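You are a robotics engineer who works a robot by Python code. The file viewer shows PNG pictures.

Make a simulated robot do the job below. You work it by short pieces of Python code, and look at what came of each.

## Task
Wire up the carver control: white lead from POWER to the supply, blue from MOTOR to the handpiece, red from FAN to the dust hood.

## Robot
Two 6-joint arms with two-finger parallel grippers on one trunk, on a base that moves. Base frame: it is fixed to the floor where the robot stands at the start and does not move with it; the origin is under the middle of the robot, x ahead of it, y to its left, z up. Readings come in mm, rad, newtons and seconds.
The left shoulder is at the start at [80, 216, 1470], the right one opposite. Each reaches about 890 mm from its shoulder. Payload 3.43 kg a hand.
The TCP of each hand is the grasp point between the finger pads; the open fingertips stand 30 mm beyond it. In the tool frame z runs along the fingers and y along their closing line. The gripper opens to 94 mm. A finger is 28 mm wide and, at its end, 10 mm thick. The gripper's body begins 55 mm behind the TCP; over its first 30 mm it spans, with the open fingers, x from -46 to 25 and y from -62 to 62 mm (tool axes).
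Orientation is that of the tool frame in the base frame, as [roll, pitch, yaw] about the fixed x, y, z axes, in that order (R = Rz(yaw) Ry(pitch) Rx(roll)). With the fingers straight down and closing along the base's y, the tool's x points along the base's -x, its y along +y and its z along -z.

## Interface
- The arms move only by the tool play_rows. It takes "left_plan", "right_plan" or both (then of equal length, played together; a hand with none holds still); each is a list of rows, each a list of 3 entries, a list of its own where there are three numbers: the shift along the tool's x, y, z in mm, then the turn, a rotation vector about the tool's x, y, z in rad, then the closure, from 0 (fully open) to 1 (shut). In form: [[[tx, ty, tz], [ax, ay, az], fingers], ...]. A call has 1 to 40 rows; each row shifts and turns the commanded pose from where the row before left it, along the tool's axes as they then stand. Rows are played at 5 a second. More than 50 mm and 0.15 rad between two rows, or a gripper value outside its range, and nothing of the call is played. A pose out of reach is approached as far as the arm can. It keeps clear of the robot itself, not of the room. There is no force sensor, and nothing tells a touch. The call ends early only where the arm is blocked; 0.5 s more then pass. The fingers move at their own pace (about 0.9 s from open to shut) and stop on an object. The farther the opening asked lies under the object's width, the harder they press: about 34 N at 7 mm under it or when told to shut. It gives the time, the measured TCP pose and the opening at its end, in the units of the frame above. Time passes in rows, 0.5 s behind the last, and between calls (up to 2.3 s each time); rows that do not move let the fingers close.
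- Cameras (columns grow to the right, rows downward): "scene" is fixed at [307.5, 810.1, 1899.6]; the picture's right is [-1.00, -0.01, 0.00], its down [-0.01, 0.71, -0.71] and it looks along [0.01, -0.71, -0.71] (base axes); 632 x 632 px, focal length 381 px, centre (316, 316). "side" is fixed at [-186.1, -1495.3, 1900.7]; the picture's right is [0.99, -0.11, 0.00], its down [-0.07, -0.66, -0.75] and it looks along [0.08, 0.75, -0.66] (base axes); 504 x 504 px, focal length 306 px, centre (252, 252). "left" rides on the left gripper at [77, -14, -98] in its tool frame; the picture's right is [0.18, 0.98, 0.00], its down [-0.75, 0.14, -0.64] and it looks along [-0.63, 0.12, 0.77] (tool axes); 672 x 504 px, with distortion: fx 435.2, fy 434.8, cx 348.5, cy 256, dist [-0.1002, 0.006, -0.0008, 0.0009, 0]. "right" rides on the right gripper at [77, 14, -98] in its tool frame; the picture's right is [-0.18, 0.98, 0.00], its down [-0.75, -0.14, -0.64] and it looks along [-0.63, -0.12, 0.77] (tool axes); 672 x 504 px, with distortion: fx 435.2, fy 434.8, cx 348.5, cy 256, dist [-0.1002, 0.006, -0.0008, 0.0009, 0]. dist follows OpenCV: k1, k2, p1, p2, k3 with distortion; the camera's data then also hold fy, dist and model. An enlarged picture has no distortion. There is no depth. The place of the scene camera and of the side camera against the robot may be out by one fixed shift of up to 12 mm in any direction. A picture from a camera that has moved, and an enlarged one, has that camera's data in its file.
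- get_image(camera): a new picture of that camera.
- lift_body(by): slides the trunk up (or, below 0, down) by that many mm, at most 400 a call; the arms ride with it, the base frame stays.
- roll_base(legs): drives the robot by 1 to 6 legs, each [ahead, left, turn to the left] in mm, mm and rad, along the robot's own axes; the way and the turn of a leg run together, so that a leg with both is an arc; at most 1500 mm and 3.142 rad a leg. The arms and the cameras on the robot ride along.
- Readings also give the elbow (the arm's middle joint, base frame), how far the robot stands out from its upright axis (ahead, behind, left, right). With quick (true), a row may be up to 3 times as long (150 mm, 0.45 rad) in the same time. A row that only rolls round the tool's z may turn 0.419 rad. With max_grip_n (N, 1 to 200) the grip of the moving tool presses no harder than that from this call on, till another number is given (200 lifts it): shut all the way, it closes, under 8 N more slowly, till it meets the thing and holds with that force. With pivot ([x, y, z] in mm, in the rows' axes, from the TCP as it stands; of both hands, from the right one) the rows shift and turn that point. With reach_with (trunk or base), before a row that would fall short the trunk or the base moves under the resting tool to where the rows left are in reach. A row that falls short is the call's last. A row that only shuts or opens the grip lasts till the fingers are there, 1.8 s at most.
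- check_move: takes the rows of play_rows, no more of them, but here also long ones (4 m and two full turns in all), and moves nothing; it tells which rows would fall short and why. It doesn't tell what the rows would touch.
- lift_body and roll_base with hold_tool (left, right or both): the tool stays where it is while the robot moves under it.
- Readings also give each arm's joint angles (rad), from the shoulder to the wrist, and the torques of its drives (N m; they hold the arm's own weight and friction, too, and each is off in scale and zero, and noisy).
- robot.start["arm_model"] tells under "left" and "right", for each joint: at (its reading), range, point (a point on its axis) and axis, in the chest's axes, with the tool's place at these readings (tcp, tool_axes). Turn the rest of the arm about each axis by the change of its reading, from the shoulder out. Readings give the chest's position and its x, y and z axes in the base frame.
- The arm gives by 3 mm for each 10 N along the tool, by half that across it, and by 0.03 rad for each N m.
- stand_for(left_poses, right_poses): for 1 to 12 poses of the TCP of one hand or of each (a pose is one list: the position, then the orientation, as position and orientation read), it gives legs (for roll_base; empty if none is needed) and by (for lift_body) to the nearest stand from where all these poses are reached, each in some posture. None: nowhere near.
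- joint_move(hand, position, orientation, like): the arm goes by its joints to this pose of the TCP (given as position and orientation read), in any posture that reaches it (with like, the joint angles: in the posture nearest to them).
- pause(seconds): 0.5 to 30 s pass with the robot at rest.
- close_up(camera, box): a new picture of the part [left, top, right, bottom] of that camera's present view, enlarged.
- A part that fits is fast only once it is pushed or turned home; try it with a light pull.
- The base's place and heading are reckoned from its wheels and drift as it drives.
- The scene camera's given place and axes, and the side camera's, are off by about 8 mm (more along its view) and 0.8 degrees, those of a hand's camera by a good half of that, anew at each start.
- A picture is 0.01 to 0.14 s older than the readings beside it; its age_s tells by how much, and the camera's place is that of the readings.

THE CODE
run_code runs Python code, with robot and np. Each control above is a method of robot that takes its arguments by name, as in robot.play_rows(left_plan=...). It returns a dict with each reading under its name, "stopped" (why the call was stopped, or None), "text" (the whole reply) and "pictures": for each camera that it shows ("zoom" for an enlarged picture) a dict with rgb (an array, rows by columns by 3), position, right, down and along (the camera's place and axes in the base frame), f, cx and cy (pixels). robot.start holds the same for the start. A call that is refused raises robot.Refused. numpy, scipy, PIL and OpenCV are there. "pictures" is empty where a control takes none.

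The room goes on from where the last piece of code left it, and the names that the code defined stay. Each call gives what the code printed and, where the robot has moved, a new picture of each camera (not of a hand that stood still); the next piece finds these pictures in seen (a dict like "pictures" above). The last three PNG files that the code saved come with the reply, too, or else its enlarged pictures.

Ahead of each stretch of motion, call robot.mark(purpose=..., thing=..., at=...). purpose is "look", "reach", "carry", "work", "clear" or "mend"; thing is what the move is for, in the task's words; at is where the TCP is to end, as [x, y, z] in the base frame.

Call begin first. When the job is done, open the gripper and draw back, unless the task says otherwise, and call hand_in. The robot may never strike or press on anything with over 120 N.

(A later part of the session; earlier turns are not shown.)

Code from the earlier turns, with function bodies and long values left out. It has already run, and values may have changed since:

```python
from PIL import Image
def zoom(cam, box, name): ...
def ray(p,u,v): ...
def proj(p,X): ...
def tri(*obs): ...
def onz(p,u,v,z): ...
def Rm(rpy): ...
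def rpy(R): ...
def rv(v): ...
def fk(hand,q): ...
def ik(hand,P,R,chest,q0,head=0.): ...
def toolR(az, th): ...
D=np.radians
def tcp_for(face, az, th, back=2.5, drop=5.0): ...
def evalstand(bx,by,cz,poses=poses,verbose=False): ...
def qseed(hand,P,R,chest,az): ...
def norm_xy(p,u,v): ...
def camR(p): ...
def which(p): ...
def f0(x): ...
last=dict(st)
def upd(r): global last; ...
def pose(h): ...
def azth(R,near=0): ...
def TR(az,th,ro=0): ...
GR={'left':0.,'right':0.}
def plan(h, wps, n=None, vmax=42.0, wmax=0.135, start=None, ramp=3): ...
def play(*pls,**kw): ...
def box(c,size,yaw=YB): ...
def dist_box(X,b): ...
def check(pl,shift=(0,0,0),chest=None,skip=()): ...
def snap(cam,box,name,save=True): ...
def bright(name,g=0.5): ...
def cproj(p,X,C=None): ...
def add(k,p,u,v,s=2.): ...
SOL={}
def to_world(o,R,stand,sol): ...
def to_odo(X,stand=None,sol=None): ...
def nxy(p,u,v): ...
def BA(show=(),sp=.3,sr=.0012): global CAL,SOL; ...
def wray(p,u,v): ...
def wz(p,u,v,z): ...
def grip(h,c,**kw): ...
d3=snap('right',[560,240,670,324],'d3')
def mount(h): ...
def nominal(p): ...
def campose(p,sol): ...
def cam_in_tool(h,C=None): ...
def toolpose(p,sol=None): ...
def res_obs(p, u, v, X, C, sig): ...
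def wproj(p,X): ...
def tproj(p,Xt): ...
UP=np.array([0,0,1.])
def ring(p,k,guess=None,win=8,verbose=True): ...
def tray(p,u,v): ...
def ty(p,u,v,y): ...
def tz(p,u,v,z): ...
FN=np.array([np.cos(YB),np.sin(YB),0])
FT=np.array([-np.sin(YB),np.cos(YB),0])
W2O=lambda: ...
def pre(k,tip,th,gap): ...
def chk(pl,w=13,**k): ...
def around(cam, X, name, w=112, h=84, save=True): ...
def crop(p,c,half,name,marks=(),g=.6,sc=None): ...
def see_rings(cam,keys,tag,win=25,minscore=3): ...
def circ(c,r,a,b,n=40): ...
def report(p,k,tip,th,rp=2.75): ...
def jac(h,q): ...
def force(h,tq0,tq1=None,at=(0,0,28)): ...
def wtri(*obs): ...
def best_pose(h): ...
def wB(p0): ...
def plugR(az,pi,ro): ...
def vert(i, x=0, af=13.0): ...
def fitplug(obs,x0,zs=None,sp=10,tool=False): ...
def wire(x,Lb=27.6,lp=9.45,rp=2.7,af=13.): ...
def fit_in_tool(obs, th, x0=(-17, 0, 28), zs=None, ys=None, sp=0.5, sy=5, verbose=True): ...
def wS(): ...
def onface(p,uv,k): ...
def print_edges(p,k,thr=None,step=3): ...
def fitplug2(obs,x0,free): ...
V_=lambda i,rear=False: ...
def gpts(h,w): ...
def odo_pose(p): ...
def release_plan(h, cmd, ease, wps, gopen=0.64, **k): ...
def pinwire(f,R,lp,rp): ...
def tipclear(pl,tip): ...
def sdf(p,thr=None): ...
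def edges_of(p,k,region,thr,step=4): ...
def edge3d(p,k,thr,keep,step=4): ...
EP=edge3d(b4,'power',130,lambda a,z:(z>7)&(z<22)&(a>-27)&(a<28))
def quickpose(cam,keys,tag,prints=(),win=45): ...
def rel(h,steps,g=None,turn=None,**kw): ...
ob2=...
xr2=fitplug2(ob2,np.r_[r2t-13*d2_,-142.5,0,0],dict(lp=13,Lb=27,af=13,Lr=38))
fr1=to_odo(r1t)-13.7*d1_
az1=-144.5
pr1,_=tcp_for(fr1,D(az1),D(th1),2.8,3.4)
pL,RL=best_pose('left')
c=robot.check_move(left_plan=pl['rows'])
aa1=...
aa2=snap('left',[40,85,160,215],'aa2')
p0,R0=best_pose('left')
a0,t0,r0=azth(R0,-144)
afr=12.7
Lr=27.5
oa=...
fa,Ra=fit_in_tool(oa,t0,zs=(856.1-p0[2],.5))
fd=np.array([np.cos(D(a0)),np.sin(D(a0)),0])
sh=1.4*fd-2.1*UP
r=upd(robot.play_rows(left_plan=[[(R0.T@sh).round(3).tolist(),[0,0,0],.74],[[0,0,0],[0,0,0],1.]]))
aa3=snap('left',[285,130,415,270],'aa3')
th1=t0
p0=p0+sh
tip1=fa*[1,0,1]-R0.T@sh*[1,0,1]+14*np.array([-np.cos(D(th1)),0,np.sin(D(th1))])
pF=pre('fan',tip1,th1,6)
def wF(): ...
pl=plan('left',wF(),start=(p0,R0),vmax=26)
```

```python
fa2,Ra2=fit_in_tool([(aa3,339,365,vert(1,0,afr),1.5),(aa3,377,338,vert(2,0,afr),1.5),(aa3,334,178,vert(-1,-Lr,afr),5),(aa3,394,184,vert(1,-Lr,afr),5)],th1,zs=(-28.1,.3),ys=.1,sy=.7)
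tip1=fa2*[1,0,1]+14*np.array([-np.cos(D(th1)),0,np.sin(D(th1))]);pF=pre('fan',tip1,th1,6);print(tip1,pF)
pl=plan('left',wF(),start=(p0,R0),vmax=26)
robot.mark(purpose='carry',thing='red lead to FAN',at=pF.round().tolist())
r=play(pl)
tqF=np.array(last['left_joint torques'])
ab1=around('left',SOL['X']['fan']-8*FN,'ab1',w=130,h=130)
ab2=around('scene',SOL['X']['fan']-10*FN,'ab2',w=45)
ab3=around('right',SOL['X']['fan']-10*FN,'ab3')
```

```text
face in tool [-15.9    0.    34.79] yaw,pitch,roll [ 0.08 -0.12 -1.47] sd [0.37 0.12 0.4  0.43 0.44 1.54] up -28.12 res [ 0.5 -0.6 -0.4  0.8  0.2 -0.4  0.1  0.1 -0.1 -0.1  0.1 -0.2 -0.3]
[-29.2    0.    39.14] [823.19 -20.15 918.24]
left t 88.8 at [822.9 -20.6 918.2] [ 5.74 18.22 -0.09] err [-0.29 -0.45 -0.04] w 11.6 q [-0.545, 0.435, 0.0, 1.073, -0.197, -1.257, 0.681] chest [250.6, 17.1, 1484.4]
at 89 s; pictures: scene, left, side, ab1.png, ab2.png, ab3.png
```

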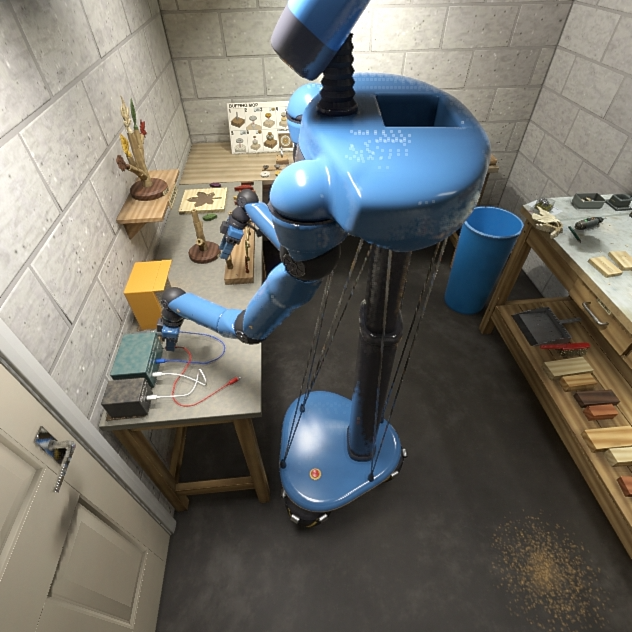

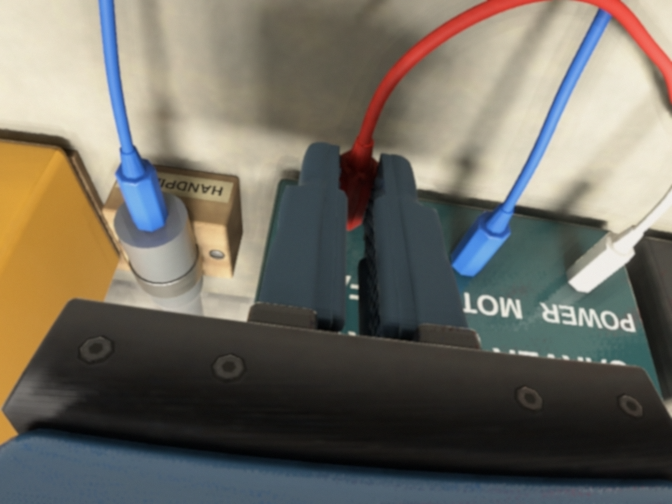

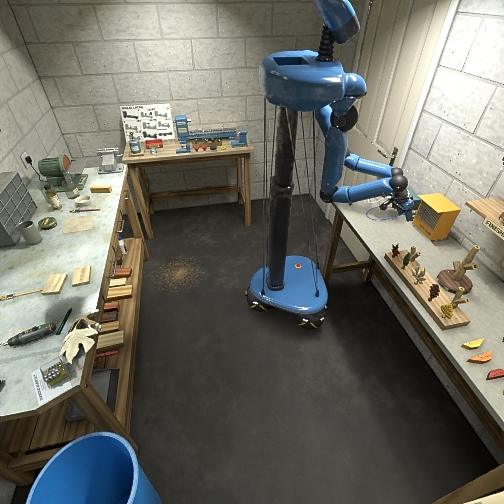

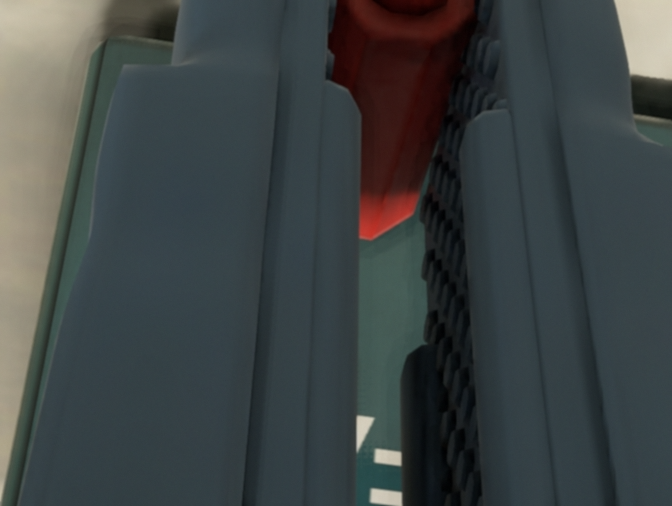

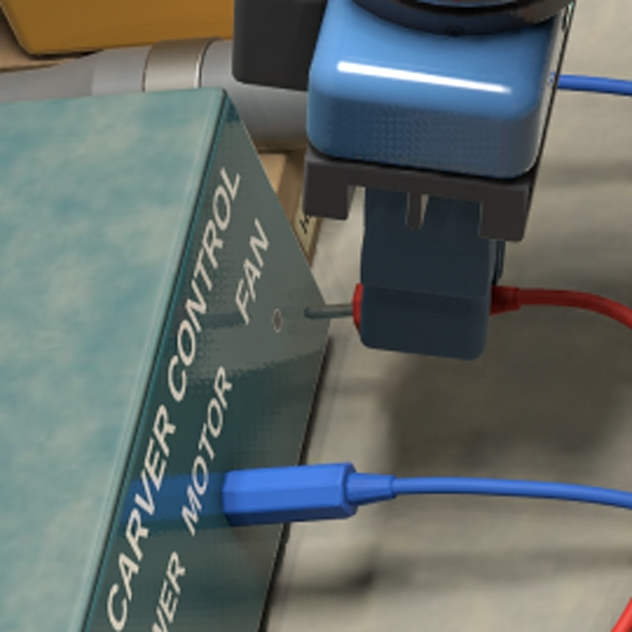

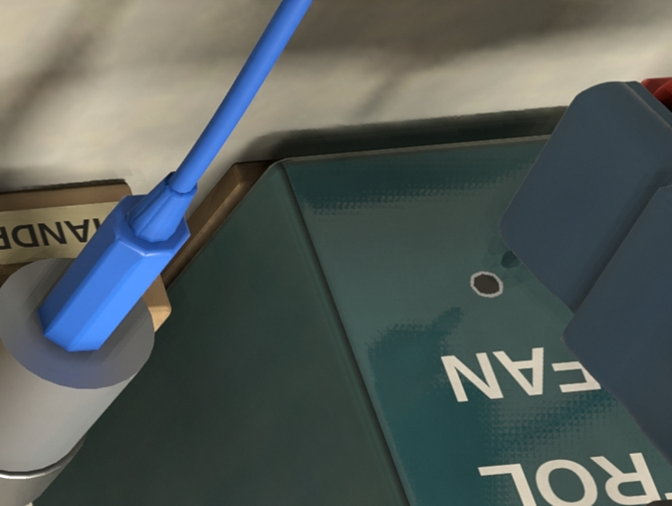

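```python
ab4=snap('left',[460,275,650,345],'ab4',save=False)
EF=edge3d(d3,'fan',140,lambda a,z:(z>7)&(z<22)&(a>-20)&(a<20),step=2)
uv=wproj(ab1,EF);EFv=EF[(uv[:,0]>364)&(uv[:,0]<396)&(uv[:,1]<497)];print(len(EFv))
quickpose('left',[],'q',[(ab4,EP,150),(ab1,EFv,150)])
print(tz(aa3,339,365,28.5),tz(ab1,371,240,28.5))
T,ax,M=report(ab1,'fan',tip1,th1,1.75)
c,s_=ring(ab2,'fan',(277,321),3);sh2=c-wproj(ab2,SOL['X']['fan'])[0]
c,s_=ring(ab3,'fan',(487,284),3);sh3=c-wproj(ab3,SOL['X']['fan'])[0]
RG=circ(SOL['X']['fan'],2.6,FT,UP)
crop(ab1,(380,440),66,'o1',[(wproj(ab1,EF),(255,0,0))],g=1)
crop(ab2,(315,315),55,'o2',[(wproj(ab2,RG)+sh2,(255,0,0)),(wproj(ab2,M)+sh2,(0,255,0))],g=.8)
crop(ab3,(500,270),40,'o3',[(wproj(ab3,RG)+sh3,(255,0,0)),(wproj(ab3,M)+sh3,(0,255,0))],g=.6)
```

```text
33
print rms px 0.82
left pose fix [-0.74 -0.62  0.33] [-0.8 -0.1  0.7] res []
[-17.75   2.7   28.5 ] [-17.7    2.37  28.5 ]
socket minus tip: along 6.76 left 0.90 up -0.90 | plug yaw -0.42 pitch 0.09
fan [277.45 320.62   2.68] score 2.5 pred [277.44 319.9 ]
fan [486.69 284.36   2.64] score 7.8 pred [487.54 288.29]
o1 origin 314 374 scale 5
o2 origin 260 260 scale 6
o3 origin 460 230 scale 9
at 89 s; pictures: o1.png, o2.png, o3.png
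```

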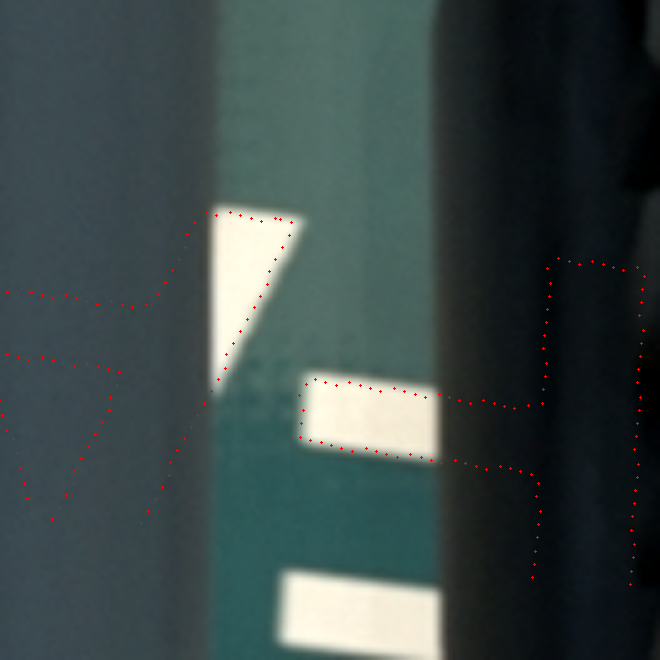

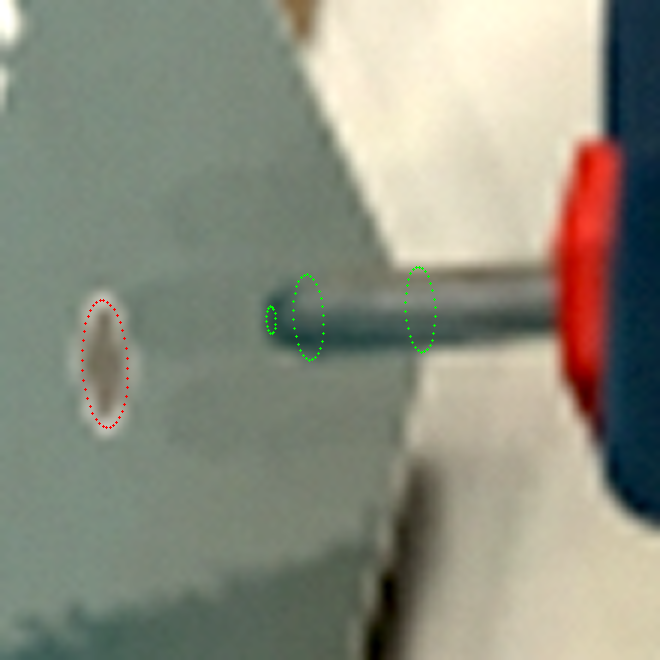

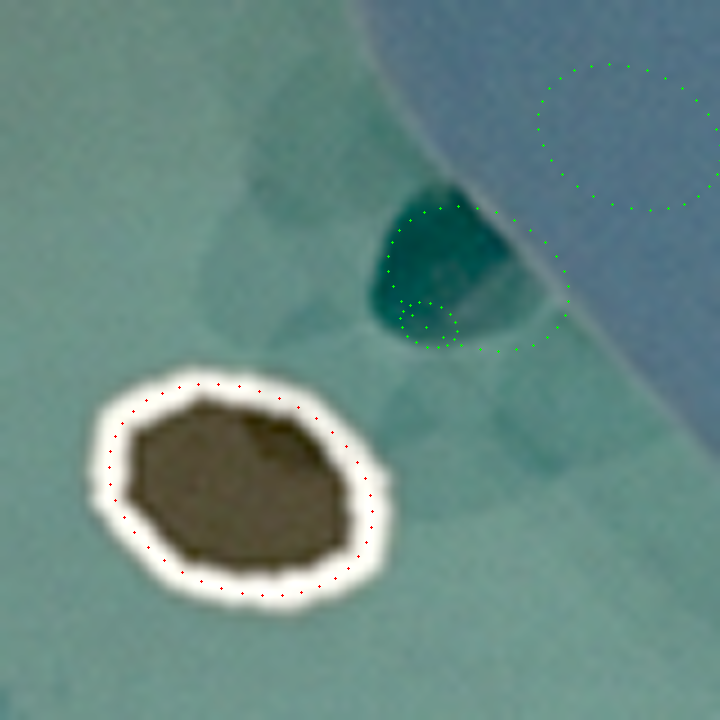

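```python
robot.mark(purpose='work',thing='red plug into FAN',at=(pF+20*FN).round().tolist())
r=rel('left',[[1.5,1.0,-.75],[2.5,0,0],[2,0,0],[2,0,0],[2.5,0,0],[3,0,0]],turn=D(.42)*UP)
F=force('left',tqF,at=(-10,0,32))
if r['moved'][0]>10.3 and F@FN<8:
    r=rel('left',[[3,0,0],[3.5,0,0],[3.5,0,0],[3,0,0],[2.7,0,0],[2,0,0]])
    F=force('left',tqF,at=(-10,0,32))
ab5=snap('left',[450,245,660,335],'ab5',save=False)
quickpose('left',[],'q',[(ab5,EP,150)])
ab6=around('left',SOL['X']['fan'],'ab6')
T,ax,M=report(ab6,'fan',tip1+[0,-.35,0],th1,1.75)
ab7=around('scene',SOL['X']['fan']-10*FN,'ab7',w=45)
```

```text
left asked [13.5   1.   -0.75] moved [12.87  0.93  0.3 ] ang [ 6.23 18.11  0.03] w 11.6 tq [0.06, 24.15, 0.48, 5.57, -0.48, 1.22, 0.11]
force by the hand: along 3.4 left -1.3 up 0.1 resid [-0.55 -0.08  0.23 -0.17 -0.09  0.01  0.1 ]
left asked [17.7  0.   0. ] moved [ 7.48 -0.6   0.7 ] ang [ 6.19 17.42  0.25] w 11.6 tq [6.32, 34.27, 0.39, 7.47, -2.2, 4.78, 0.0]
force by the hand: along 24.3 left -3.9 up -6.6 resid [ 0.68  3.02  0.14 -1.31  0.12 -0.06  0.02]
print rms px 1.23
left pose fix [-0.24  0.1  -0.21] [-0.1  0.   0.1] res []
socket minus tip: along -13.79 left 0.20 up 0.34 | plug yaw 0.02 pitch -0.76
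at 92 s; pictures: scene, right, left, side, ab6.png, ab7.png
```

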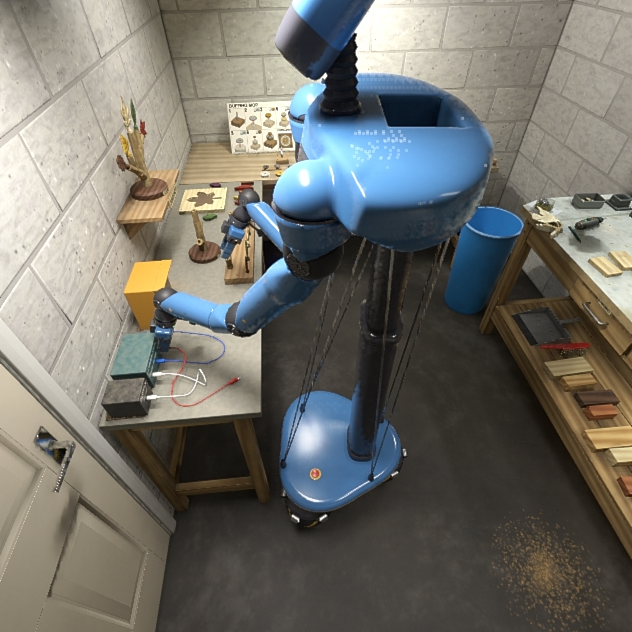

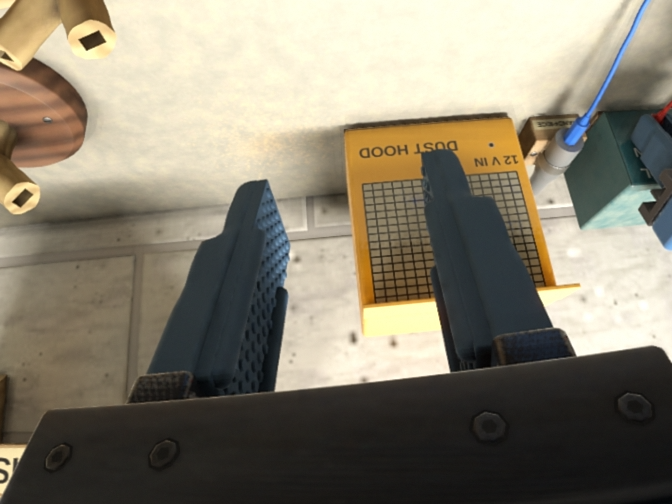

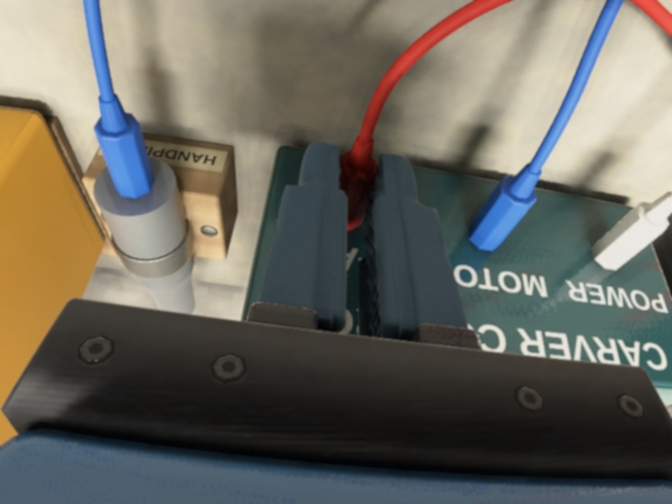

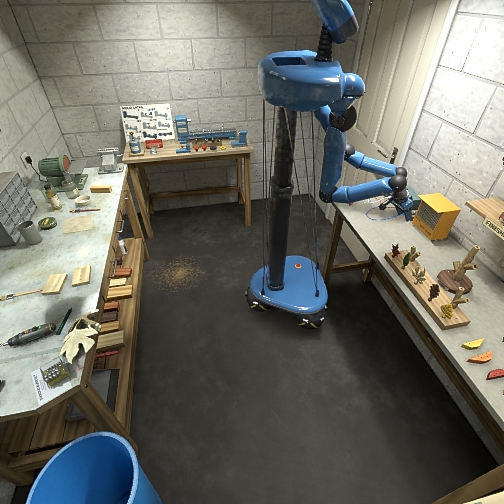

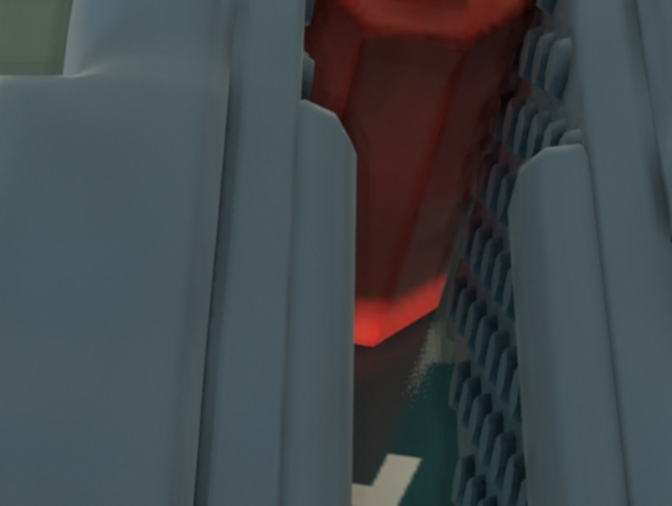

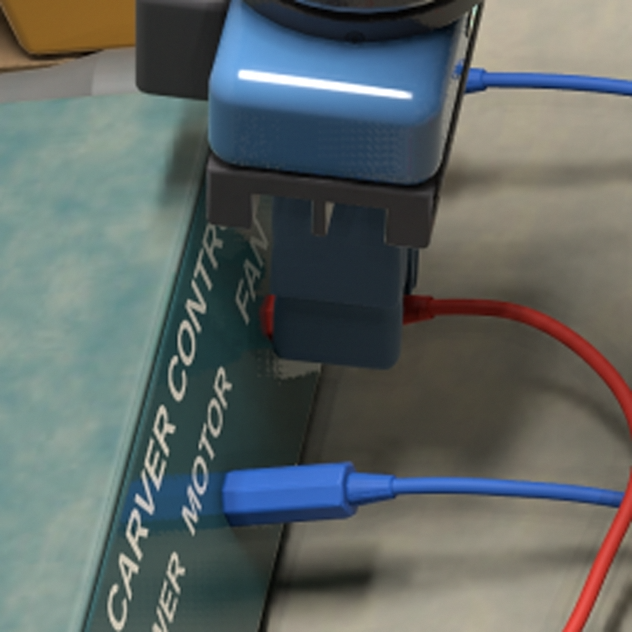

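```python
robot.mark(purpose='work',thing='light pull on the red plug in FAN',at=(pF+19.5*FN).round().tolist())
r=rel('left',[[-2.5,0,0],[-3.5,0,0],[-3.4,0,0],[-2.4,0,0],[-1.2,0,0]])
force('left',tqF,at=(-10,0,32))
ab5=snap('left',[450,245,670,335],'ab5',save=False)
quickpose('left',[],'q',[(ab5,EP,150)])
ab8=around('left',SOL['X']['fan'],'ab8',save=False)
T,ax,M=report(ab8,'fan',tip1+[0,-.35,0],th1,1.75)
ac1=snap('scene',[150,325,250,425],'ac1')
ac2=snap('scene',[212,365,252,405],'ac2')
Image.fromarray(np.concatenate([ab6['rgb'][250:506,250:500],ab8['rgb'][250:506,250:500]],1)).save('o1.png')
```

```text
left asked [-13.   0.   0.] moved [ 0.09 -1.02 -0.7 ] ang [ 6.29 18.45 -0.14] w 11.6 tq [-0.64, 21.96, 0.37, 4.24, -0.07, 0.2, 0.14]
force by the hand: along -1.5 left 0.0 up 0.6 resid [-0.43  0.28  0.12 -0.31 -0.07  0.    0.12]
print rms px 0.44
left pose fix [-0.37  0.36  0.15] [0.  0.  0.2] res []
socket minus tip: along -14.08 left 0.06 up 0.15 | plug yaw 0.10 pitch 0.30
at 93 s; pictures: scene, right, side, ac1.png, ac2.png, o1.png
```

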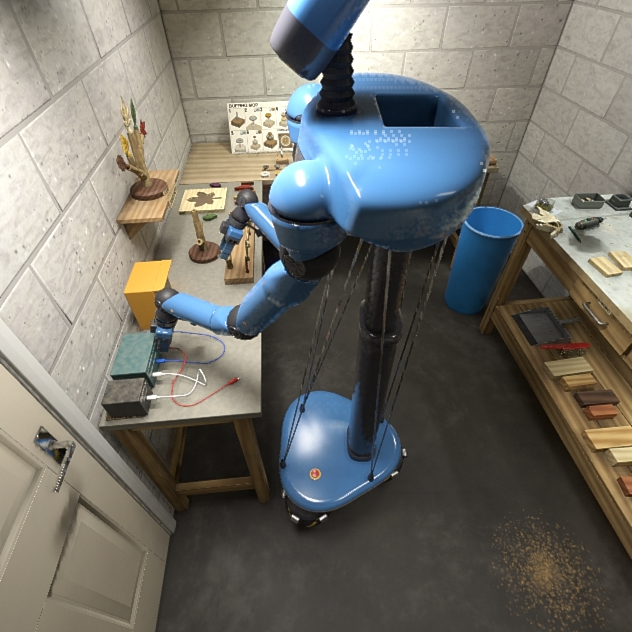

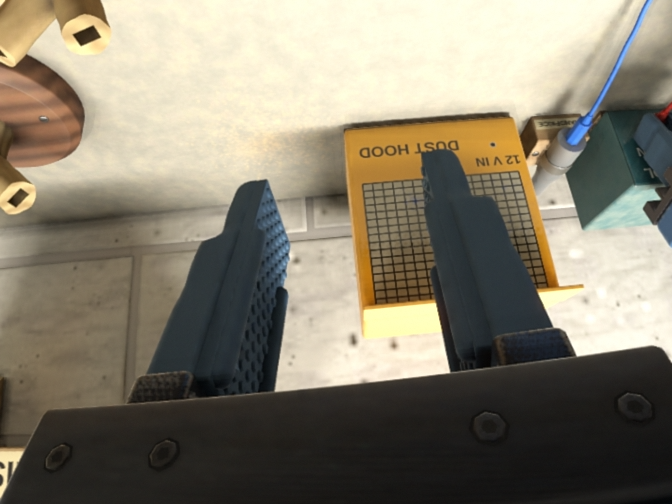

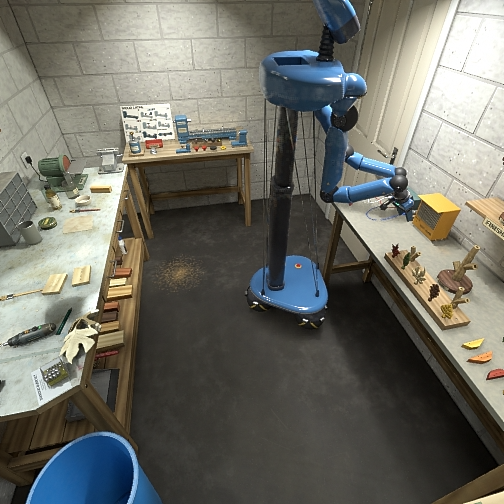

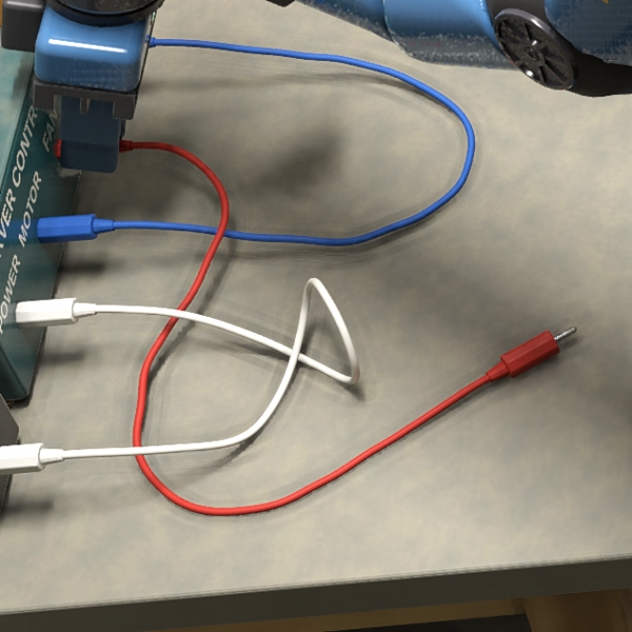

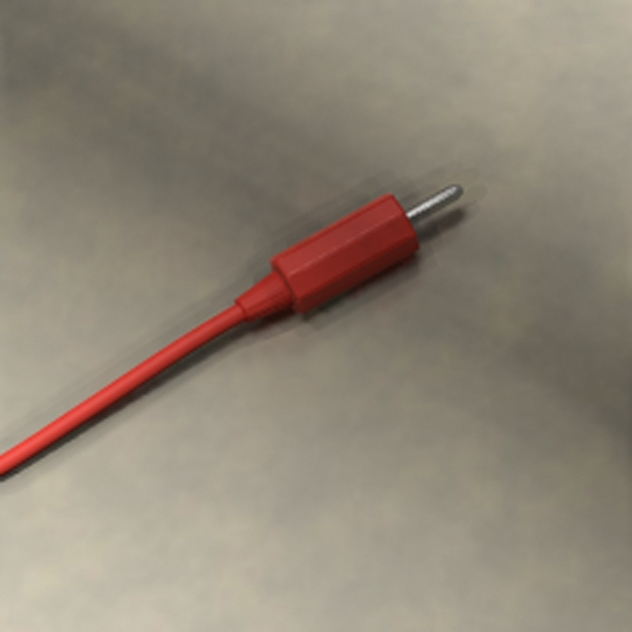

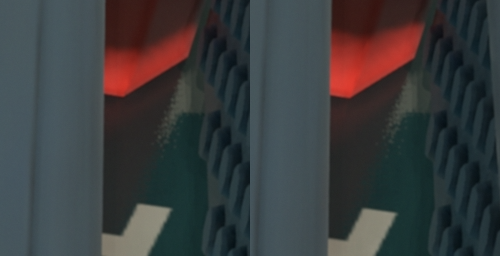

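```python
r=rel('left',[[-1.2,0,0]])
force('left',tqF,at=(-10,0,32))
ab5=snap('left',[450,245,670,335],'ab5',save=False)
quickpose('left',[],'q',[(ab5,EP,150)])
T,ax,M=report(ab5,'fan',tip1+[0,-.35,0],th1,1.75)
print(wz(ac2,463,188,856.2),wz(ac2,240,308,856.2),to_odo(SOL['X']['red2tip']),to_odo(SOL['X']['red2rear']))
ob3=[(aa2,316,420,V_(-2),1.5),(aa2,374,428,V_(-1),1.5),(aa2,425,404,V_(1),1.5),(aa2,442,366,V_(2),1.5)]
xr2=fitplug2(ob2+ob3,np.r_[xr2[:6]],dict(lp=13.8,Lb=27.5,af=12.7,Lr=38))
```

```text
left asked [-1.2  0.   0. ] moved [-0.1   0.01 -0.1 ] ang [ 6.27 18.62 -0.03] w 11.6 tq [-1.67, 20.53, 0.23, 3.94, 0.27, -0.6, 0.1]
force by the hand: along -6.2 left 0.9 up 2.9 resid [-0.47  0.09 -0.02 -0.23 -0.08  0.01  0.07]
print rms px 0.5
left pose fix [-0.37  0.05 -0.5 ] [-0.2  0.   0.1] res []
socket minus tip: along -13.76 left 0.36 up 0.02 | plug yaw 0.08 pitch 0.50
[578.05  75.62 855.96] [619.86 106.07 855.96] [578.2   75.94 855.95] [619.36 107.59 856.74]
face(odo) [589.37  84.08 854.82] az,pitch,roll [-137.62   -2.48  -23.53] {'lp': np.float64(13.32), 'Lb': np.float64(27.94), 'af': np.float64(12.97), 'Lr': np.float64(37.86)} sd [0.09 0.07 0.08 0.49 0.32 0.73 0.23 0.23 0.14 0.3 ] res [ -2.3  -0.4   2.8  -3.4   2.1  -7.7  -5.3  -1.9 -10.3   3.3  -7.5   5.   -1.5   2.2   2.7  -3.7  -0.3   1.8  -1.6   5.4  -3.1   4.3   1.9  -3.8
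  -0.3   2.7  -1.9   5.8  -0.5  -3.9   5.1  -3.4  -0.2 -11.7  -9.9  -3.8  -5.6   3.5   7.3   3.9  -5.   -1.6]
at 93 s; pictures: scene, side, 242_zoom.png
```

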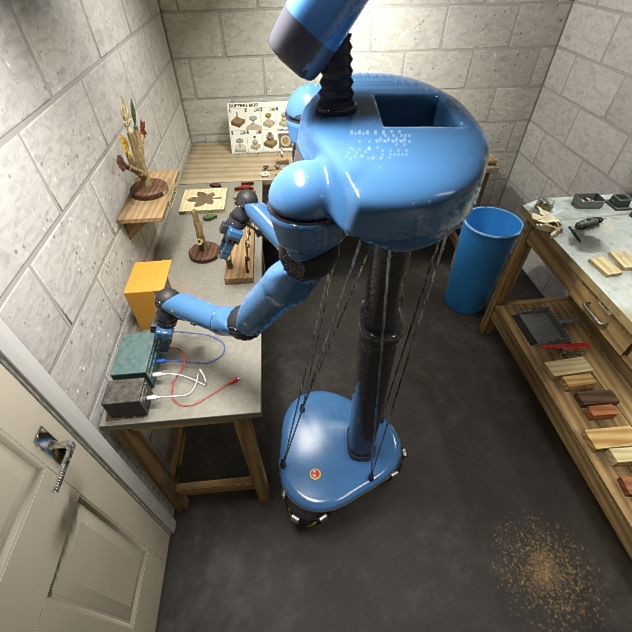

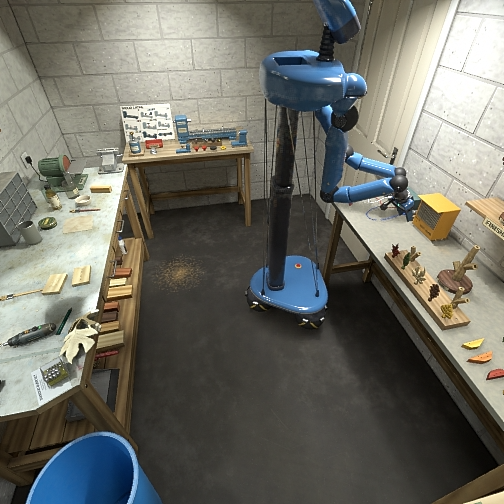

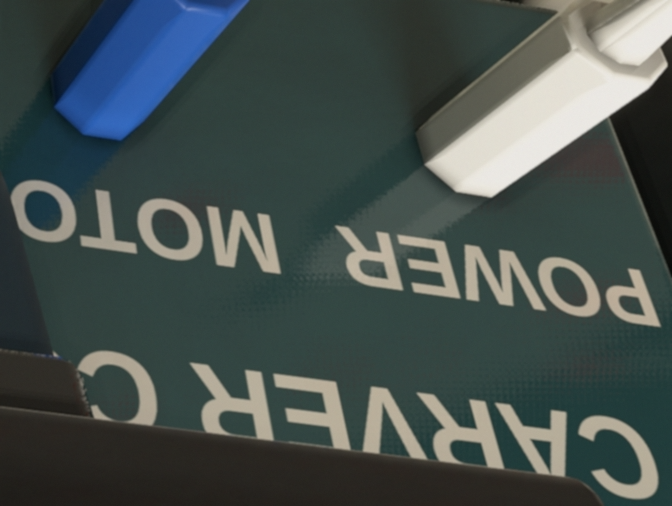

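```python
ob3=[(aa2,316,420,V_(-1),1.5),(aa2,374,428,V_(1),1.5),(aa2,425,404,V_(2),1.5),(aa2,442,366,V_(3),1.5)]
xr2=fitplug2(ob2+ob3,np.r_[xr2[:2],856.3,-143,0,0],dict(lp=13.8,Lb=27.5,af=12.7,Lr=38))
fr2=to_odo(xr2[:3]);fr2[2]=856.1;az2=-143.6;th3=33
pr2,_=tcp_for(fr2,D(az2),D(th3),2.5,3.6);print(pr2)
pc,Rc=odo_pose(ab1);pc=pc+17.0*FN+1.0*FT-.75*UP;Rc=rv(D(.42)*UP)@Rc
pl=release_plan('left',(pc,Rc),3,[list(pc-6*FN+[0,0,26])+[5,th1,.7],[760,10,978,-35,20,.68],[660,85,965,-110,26,.66],list(pr2+[6,5,30])+[-141,32,.66],list(pr2)+[az2,th3,.66]],gopen=.7,vmax=34);chk(pl)
print(robot.check_move(left_plan=pl['rows'])['text'])
```

```text
face(odo) [588.85  84.63 856.2 ] az,pitch,roll [-142.76   -0.29    0.17] {'lp': np.float64(13.83), 'Lb': np.float64(27.68), 'af': np.float64(12.52), 'Lr': np.float64(38.05)} sd [0.1  0.07 0.07 0.51 0.33 0.78 0.24 0.22 0.13 0.31] res [ 0.8 -0.2 -0.4 -1.1  1.9  0.9  1.9  0.1  0.7  0.8  1.3  0.9  0.7  0.3 -0.  -0.5 -1.  -0.8 -0.3 -0.1 -1.   0.9  0.  -0.3 -0.1  0.3  0.   0.5  0.5
 -0.7  0.2 -1.1  1.9  0.6 -0.2  0.3  0.4  1.   1.1  0.4 -0.6  0. ]
[613.47 102.77 885.29]
left 27 rows; joint margin [ 0.06 20.  ] ik err 0.0 q end [-0.17  0.07  0.    1.4   0.42 -1.87 -2.29] {'ctl': (3.9, 0), 'hp': (37.2, 0), 'table': (2.5, 23), 'curl': (-0.2, 23)}
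every row is in reach
at 93 s; pictures: scene, side
```

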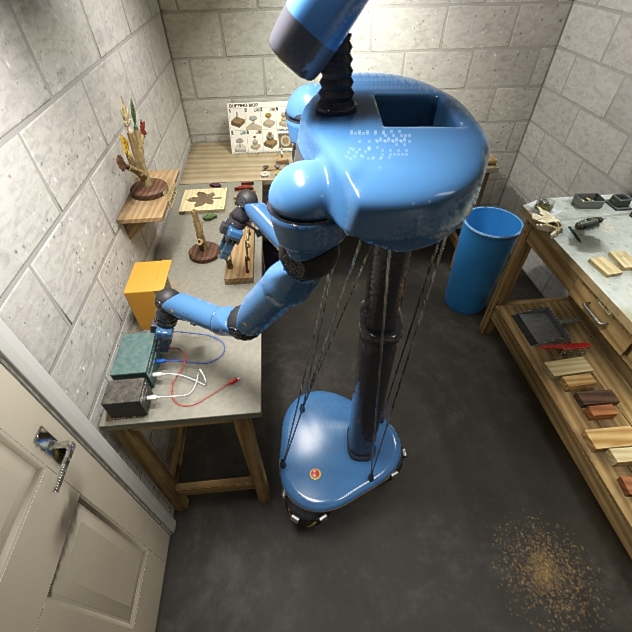

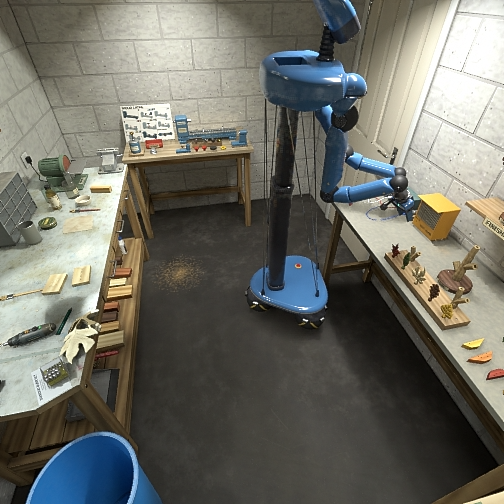

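```python
robot.mark(purpose='reach',thing='red lead, second plug',at=pr2.round().tolist())
r=play(pl)
ad1=around('left',fr2+W2O()+[8,6,0],'ad1',w=160,h=140)
ad2=around('right',SOL['X']['fan']-15*FN,'ad2')
```

```text
left t 99.2 at [614.3 101.6 884.4] [-143.16   32.83   -0.27] err [ 0.83 -1.17 -0.89] w 31.7 q [-0.173, 0.08, 0.0, 1.393, 0.421, -1.864, -2.283] chest [250.8, 16.6, 1484.2]
at 99 s; pictures: scene, left, side, ad1.png, ad2.png
```

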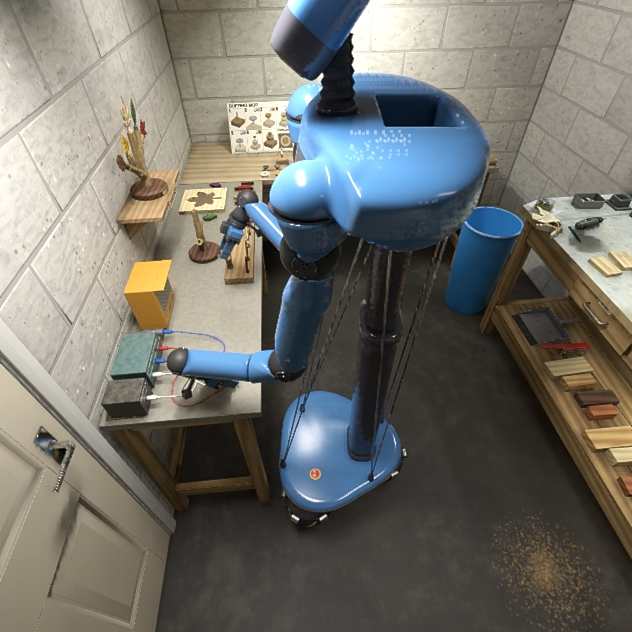

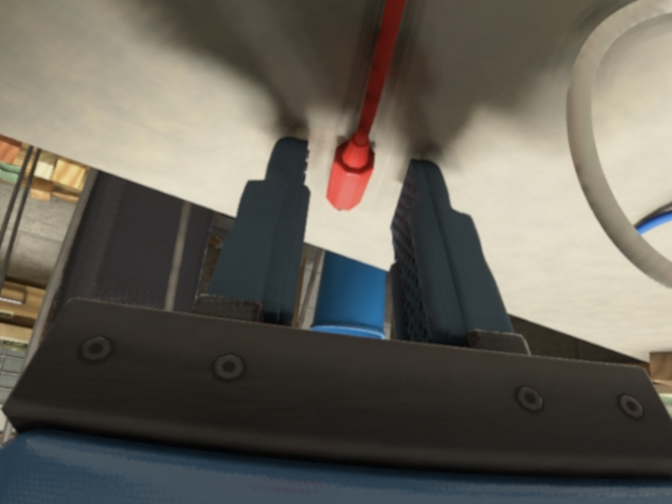

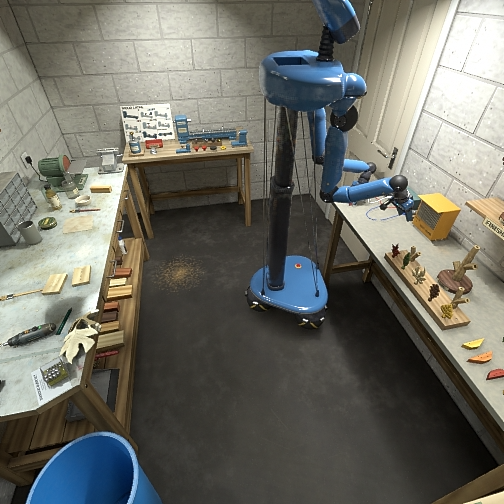

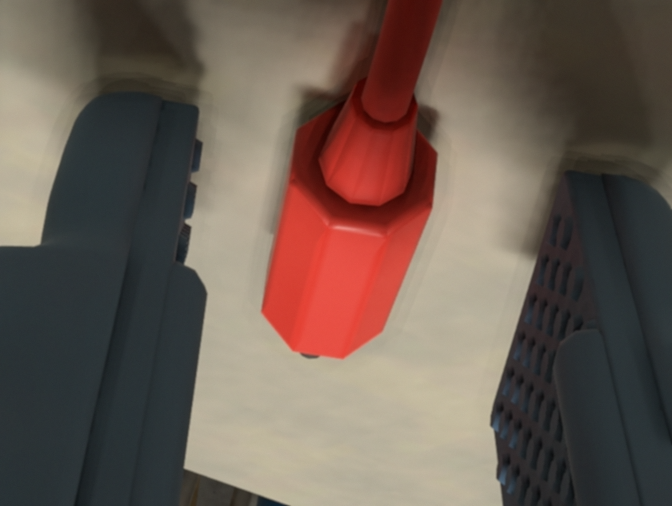

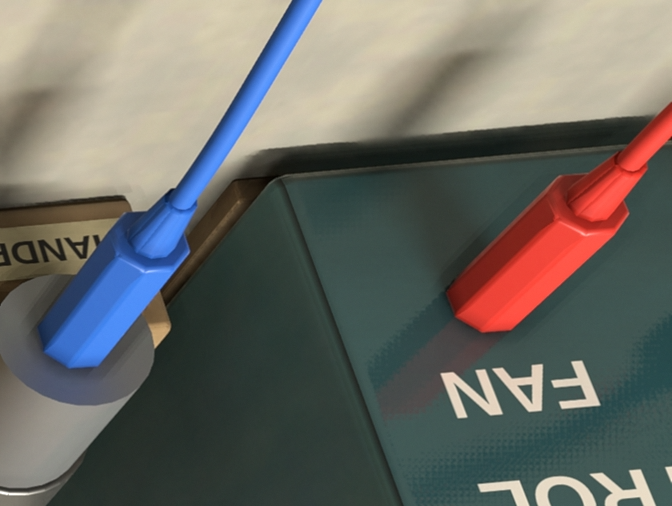

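```python
p0,R0=best_pose('left');a0,t0,r0=azth(R0,-144);print(p0,a0,t0,r0)
od=[(ad1,262,312,vert(-2,0,afr),1.5),(ad1,292,350,vert(-1,0,afr),1.5),(ad1,343,359,vert(1,0,afr),1.5),(ad1,383,331,vert(2,0,afr),1.5),(ad1,329,227,vert(-1,-Lr,afr),3),(ad1,388,236,vert(1,-Lr,afr),3),(ad1,433,206,vert(2,-Lr,afr),3),(ad1,438,154,vert(3,-Lr,afr),2),(ad1,297,129,vert(-3,-Lr,afr),2),(ad1,289,181,vert(-2,-Lr,afr),3)]
fit_in_tool(od,t0)
fa,Ra=fit_in_tool(od,t0,zs=(856.1-p0[2],.5))
print('face ahead of finger corner',(fa-[-14,0,30])@Ra[:,0],'corner above table',(p0+R0@[14,0,30])[2]-849.7)
print('by earlier plug fit',(fr2-p0)@R0)
```

```text
[614.21 102.08 884.72] -143.16131929957942 32.75202091514349 -0.282286305932295
face in tool [-10.45  -1.31  40.83] yaw,pitch,roll [ 0.58 -0.25  0.55] sd [0.62 0.14 0.98 0.28 0.34 0.65] up -28.69 res [-0.   0.1  0.7  0.3  0.  -0.4 -0.7  0.3 -0.5 -0.2 -0.3  0.1 -0.  -0.1  0.2 -0.3  0.2 -0.1  0.4  0.1  0.1 -0.5  0.1]
face in tool [-10.41  -1.31  40.77] yaw,pitch,roll [ 0.58 -0.26  0.55] sd [0.46 0.12 0.7  0.28 0.31 0.65] up -28.65 res [-0.1  0.1  0.7  0.3  0.  -0.3 -0.7  0.4 -0.5 -0.2 -0.3  0.2 -0.  -0.1  0.2 -0.4  0.2 -0.1  0.4  0.1 -0.1  0.1 -0.5  0.1]
face ahead of finger corner 2.8422691377412437 corner above table 2.2186797984984423
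by earlier plug fit [-10.37  -1.09  40.71]
at 99 s; pictures: none, as the robot has not moved
```

```python
fd=np.array([np.cos(D(a0)),np.sin(D(a0)),0]);sh=.3*fd-1.0*UP
r=upd(robot.play_rows(left_plan=[[(R0.T@sh).round(3).tolist(),[0,0,0],.72],[[0,0,0],[0,0,0],1.]]));GR['left']=1.
print(r['left_gripper_width'],r['left_position'],r['clock'])
ad3=snap('left',[295,120,415,240],'ad3')
th3=t0;p0=p0+sh
tip3=fa*[1,0,1]-R0.T@sh*[1,0,1]+14*np.array([-np.cos(D(th3)),0,np.sin(D(th3))])
pD=pre('hood',tip3,th3,6);print(tip3,pD)
pmid=pD-68*FN+[0,0,8]
pl=plan('left',[list(p0+[-8,-8,20])+[-140,31,1],[565,30,924,-112,30,1],[565,-85,930,-72,th3,1],[660,-175,930,-22,th3,1],list(pmid)+[6.15,th3,1]],start=(p0,R0),vmax=24);chk(pl)
print(robot.check_move(left_plan=pl['rows'])['text'])
```

```text
11.7 [615.4, 101.4, 884.5] 100.1
[-22.47   0.    47.34] [ 835.88 -176.46  917.76]
left 24 rows; joint margin [0.13 1.  ] ik err 0.0 q end [-0.92  0.61  0.    0.72 -0.55 -1.08  1.23] {'table': (4.5, 0), 'curl': (2.2, 0)}
left hand would fall short: row 16, 17, 18, 19, 20, 21, 22, 23, 24 (row 16: the arm would meet the robot's body; short by 16.0 mm and 0.087 rad; another posture of the arm reaches the last pose; with reach_with the robot looks for a place from which the rows are in reach)
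at 100 s; pictures: scene, left, side, ad3.png
```

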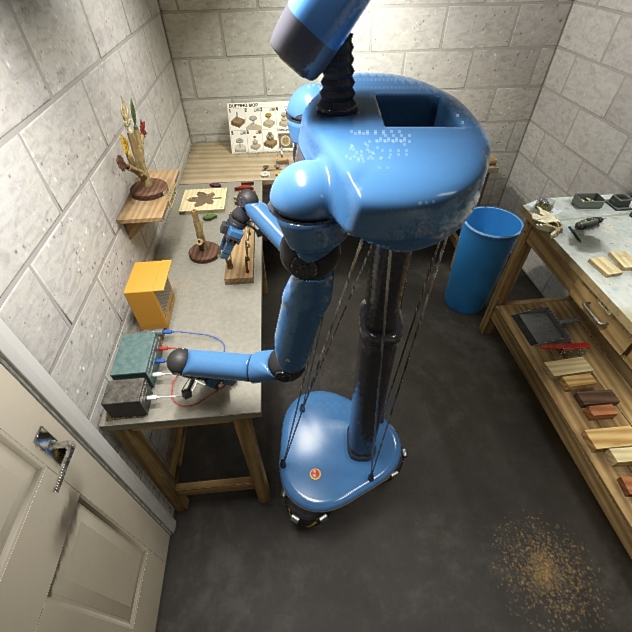

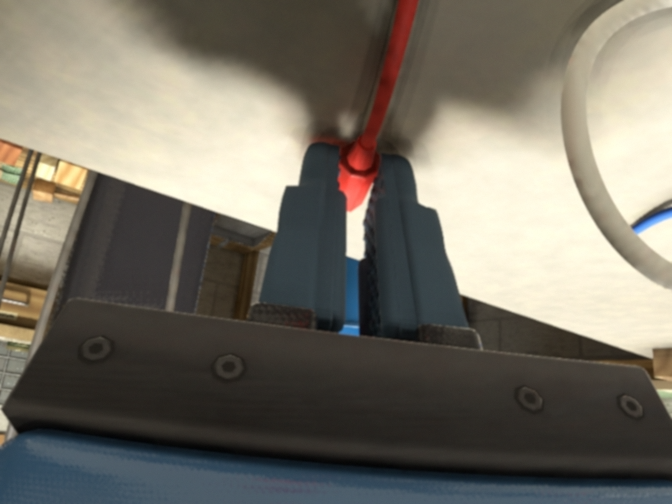

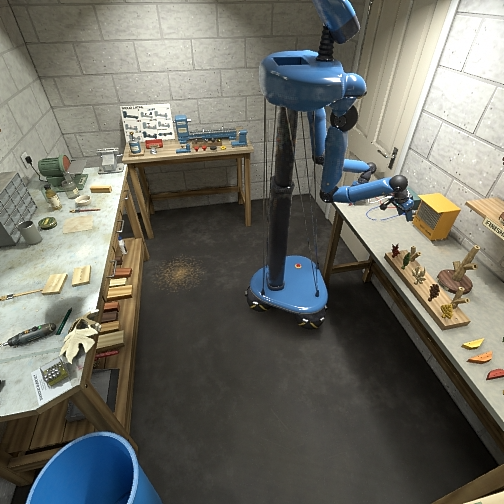

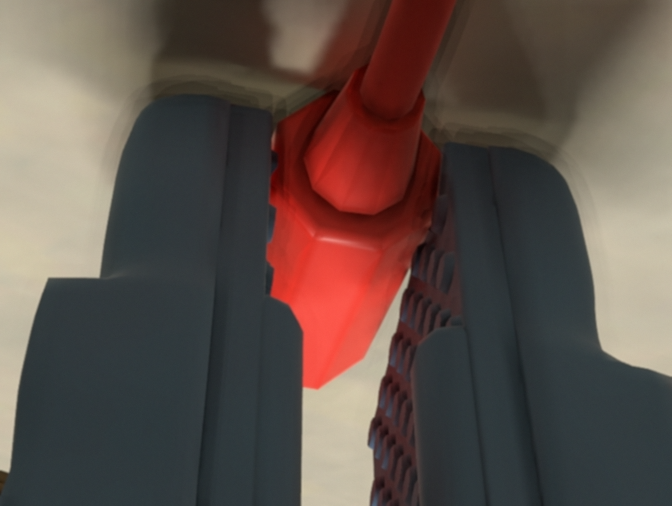

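```python
q=np.array(last['left_joint angles']);ch=np.array(last['chest position'])
for i,(p,R,g) in enumerate(pl['poses']):
    q,e,m,J=ik('left',p,R,ch,q)
    if i>=11: print(i+1,p,q,J[3])
def test(p,az,th,dz=0):
    # same pose against the chest as (p) would be with the trunk moved by dz
    pl=plan('left',[[600,60,930,-110,30,1],[700,-60,940,-30,33,1],list(np.array(p)-[0,0,dz])+[az,th,1]],start=(p0,R0),vmax=40)
    q=np.array(last['left_joint angles'])
    for p_,R_,g in pl['poses']: q,e,m,J=ik('left',p_,R_,ch,q)
    t=robot.check_move(left_plan=pl['rows'])['text'];print(p,az,dz,len(pl['rows']),q[:4],t[:170])
test(pmid,6.15,th3);test(pmid,6.15,th3,-105);test(pD,6.15,th3,-105);test(pD+31*FN,6.15,th3,-105)
test([720,-140,930],-10,th3);test([640,-110,930],-45,th3);test([700,-170,930],-40,th3)
print(robot.stand_for(left_poses=[list(pmid)+list(rpy(TR(6.15,th3))),list(pD+31*FN)+list(rpy(TR(6.15,th3)))])['text'])
```

```text
12 [566.28 -95.19 930.  ] [-0.86 -0.16  0.    1.79  0.19 -1.09 -0.36] [ 315.82  249.4  1120.74]
13 [ 573.54 -112.56  930.  ] [-0.93 -0.12  0.    1.75  0.07 -1.06 -0.13] [ 325.89  238.44 1120.12]
14 [ 585.82 -129.41  930.  ] [-0.97 -0.07  0.    1.7  -0.04 -1.06  0.07] [ 337.71  221.75 1120.27]
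15 [ 601.85 -145.04  930.  ] [-1.   -0.    0.    1.63 -0.14 -1.07  0.26] [ 350.42  201.24 1121.92]
16 [ 620.59 -158.67  930.  ] [-1.02  0.07  0.    1.54 -0.23 -1.09  0.43] [ 363.73  178.68 1125.55]
17 [ 641.   -169.27  930.  ] [-1.02  0.15  0.    1.45 -0.3  -1.1   0.58] [ 377.43  155.87 1131.26]
18 [ 661.93 -175.34  930.  ] [-1.02  0.22  0.    1.35 -0.37 -1.13  0.73] [ 391.04  134.83 1138.58]
19 [ 684.98 -178.71  929.55] [-1.    0.29  0.    1.25 -0.42 -1.14  0.86] [ 406.44  113.98 1148.26]
20 [ 708.71 -181.19  928.64] [-0.98  0.37  0.    1.13 -0.46 -1.14  0.97] [ 423.6    93.66 1160.58]
21 [ 732.51 -182.82  927.52] [-0.96  0.46  0.    0.99 -0.5  -1.13  1.07] [ 442.49   73.77 1176.05]
22 [ 752.37 -183.56  926.54] [-0.93  0.54  0.    0.85 -0.53 -1.11  1.16] [ 460.02   56.9  1192.49]
23 [ 764.3  -183.73  925.95] [-0.92  0.59  0.    0.75 -0.55 -1.09  1.21] [ 471.68   46.18 1204.79]
24 [ 768.27 -183.74  925.76] [-0.92  0.61  0.    0.72 -0.55 -1.08  1.23] [ 475.85   42.41 1209.5 ]
[ 768.27 -183.74  925.76] 6.15 0 23 [-0.92  0.61  0.    0.72] every row is in reach
[ 768.27 -183.74  925.76] 6.15 -105 23 [-0.92  0.54  0.    1.17] every row is in reach
[ 835.88 -176.46  917.76] 6.15 -105 23 [-0.82  0.69  0.    0.89] every row is in reach
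[ 866.7  -173.14  917.76] 6.15 -105 24 [-0.78  0.78  0.    0.72] every row is in reach
[720, -140, 930] -10 0 21 [-0.9   0.27  0.    1.28] every row is in reach
[640, -110, 930] -45 0 20 [-0.85 -0.02  0.    1.64] every row is in reach
[700, -170, 930] -40 0 21 [-0.86  0.23  0.    1.34] every row is in reach
legs: [[75.0, -150.0, 0.0]]
by: -100.0
at 100 s; pictures: scene, side
```

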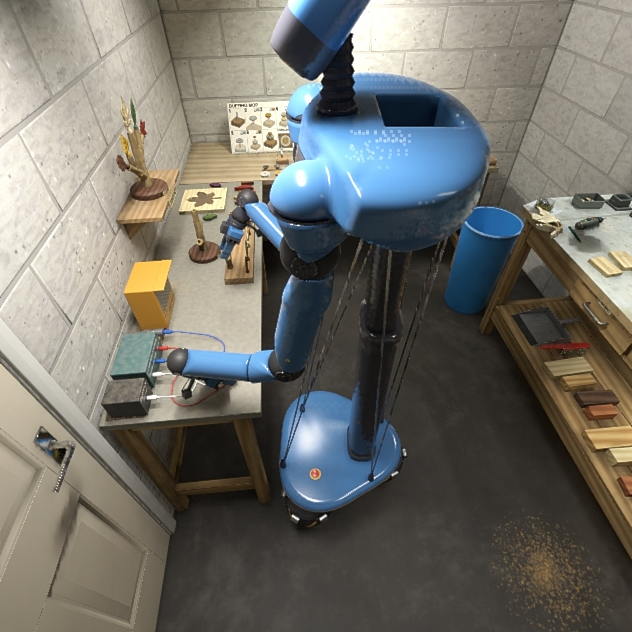

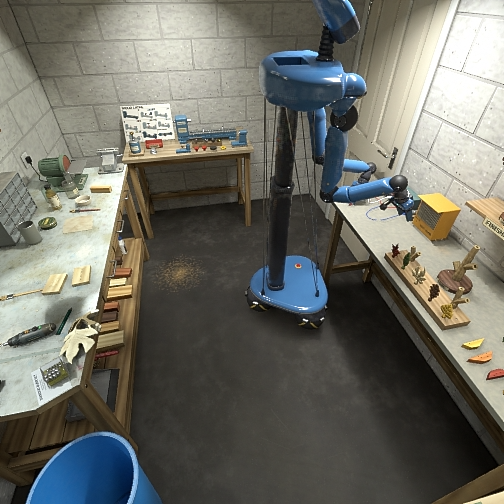

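```python
pl=plan('left',[list(p0+[-8,-8,20])+[-140,31,1],[565,30,924,-114,30,1],[578,-80,930,-80,th3,1],[672,-168,930,-44,th3,1],list(pmid)+[6.15,th3,1]],start=(p0,R0),vmax=23);chk(pl)
c=robot.check_move(left_plan=pl['rows']);print(c['text'])
if 'every row is in reach' in c['text']:
    robot.mark(purpose='carry',thing='red lead to the dust hood',at=pmid.round().tolist())
    r=play(pl);print(r['left_joint torques'])
    ae1=snap('scene',[145,305,255,415],'ae1')
    ae2=snap('left',[295,120,415,240],'ae2')
```

```text
left 25 rows; joint margin [0.13 1.  ] ik err 0.0 q end [-0.92  0.61  0.    0.72 -0.55 -1.08  1.23] {'table': (4.4, 0), 'curl': (2.1, 0)}
every row is in reach
left t 105.6 at [ 765.4 -185.2  927.8] [ 5.71 32.89 -0.17] err [-2.87 -1.46  2.04] w 11.7 q [-0.922, 0.606, 0.0, 0.738, -0.548, -1.087, 1.22] chest [250.7, 16.6, 1484.2]
[-0.13, 25.22, 0.26, 4.24, -0.49, 0.35, 0.12]
at 106 s; pictures: scene, left, side, ae1.png, ae2.png
```

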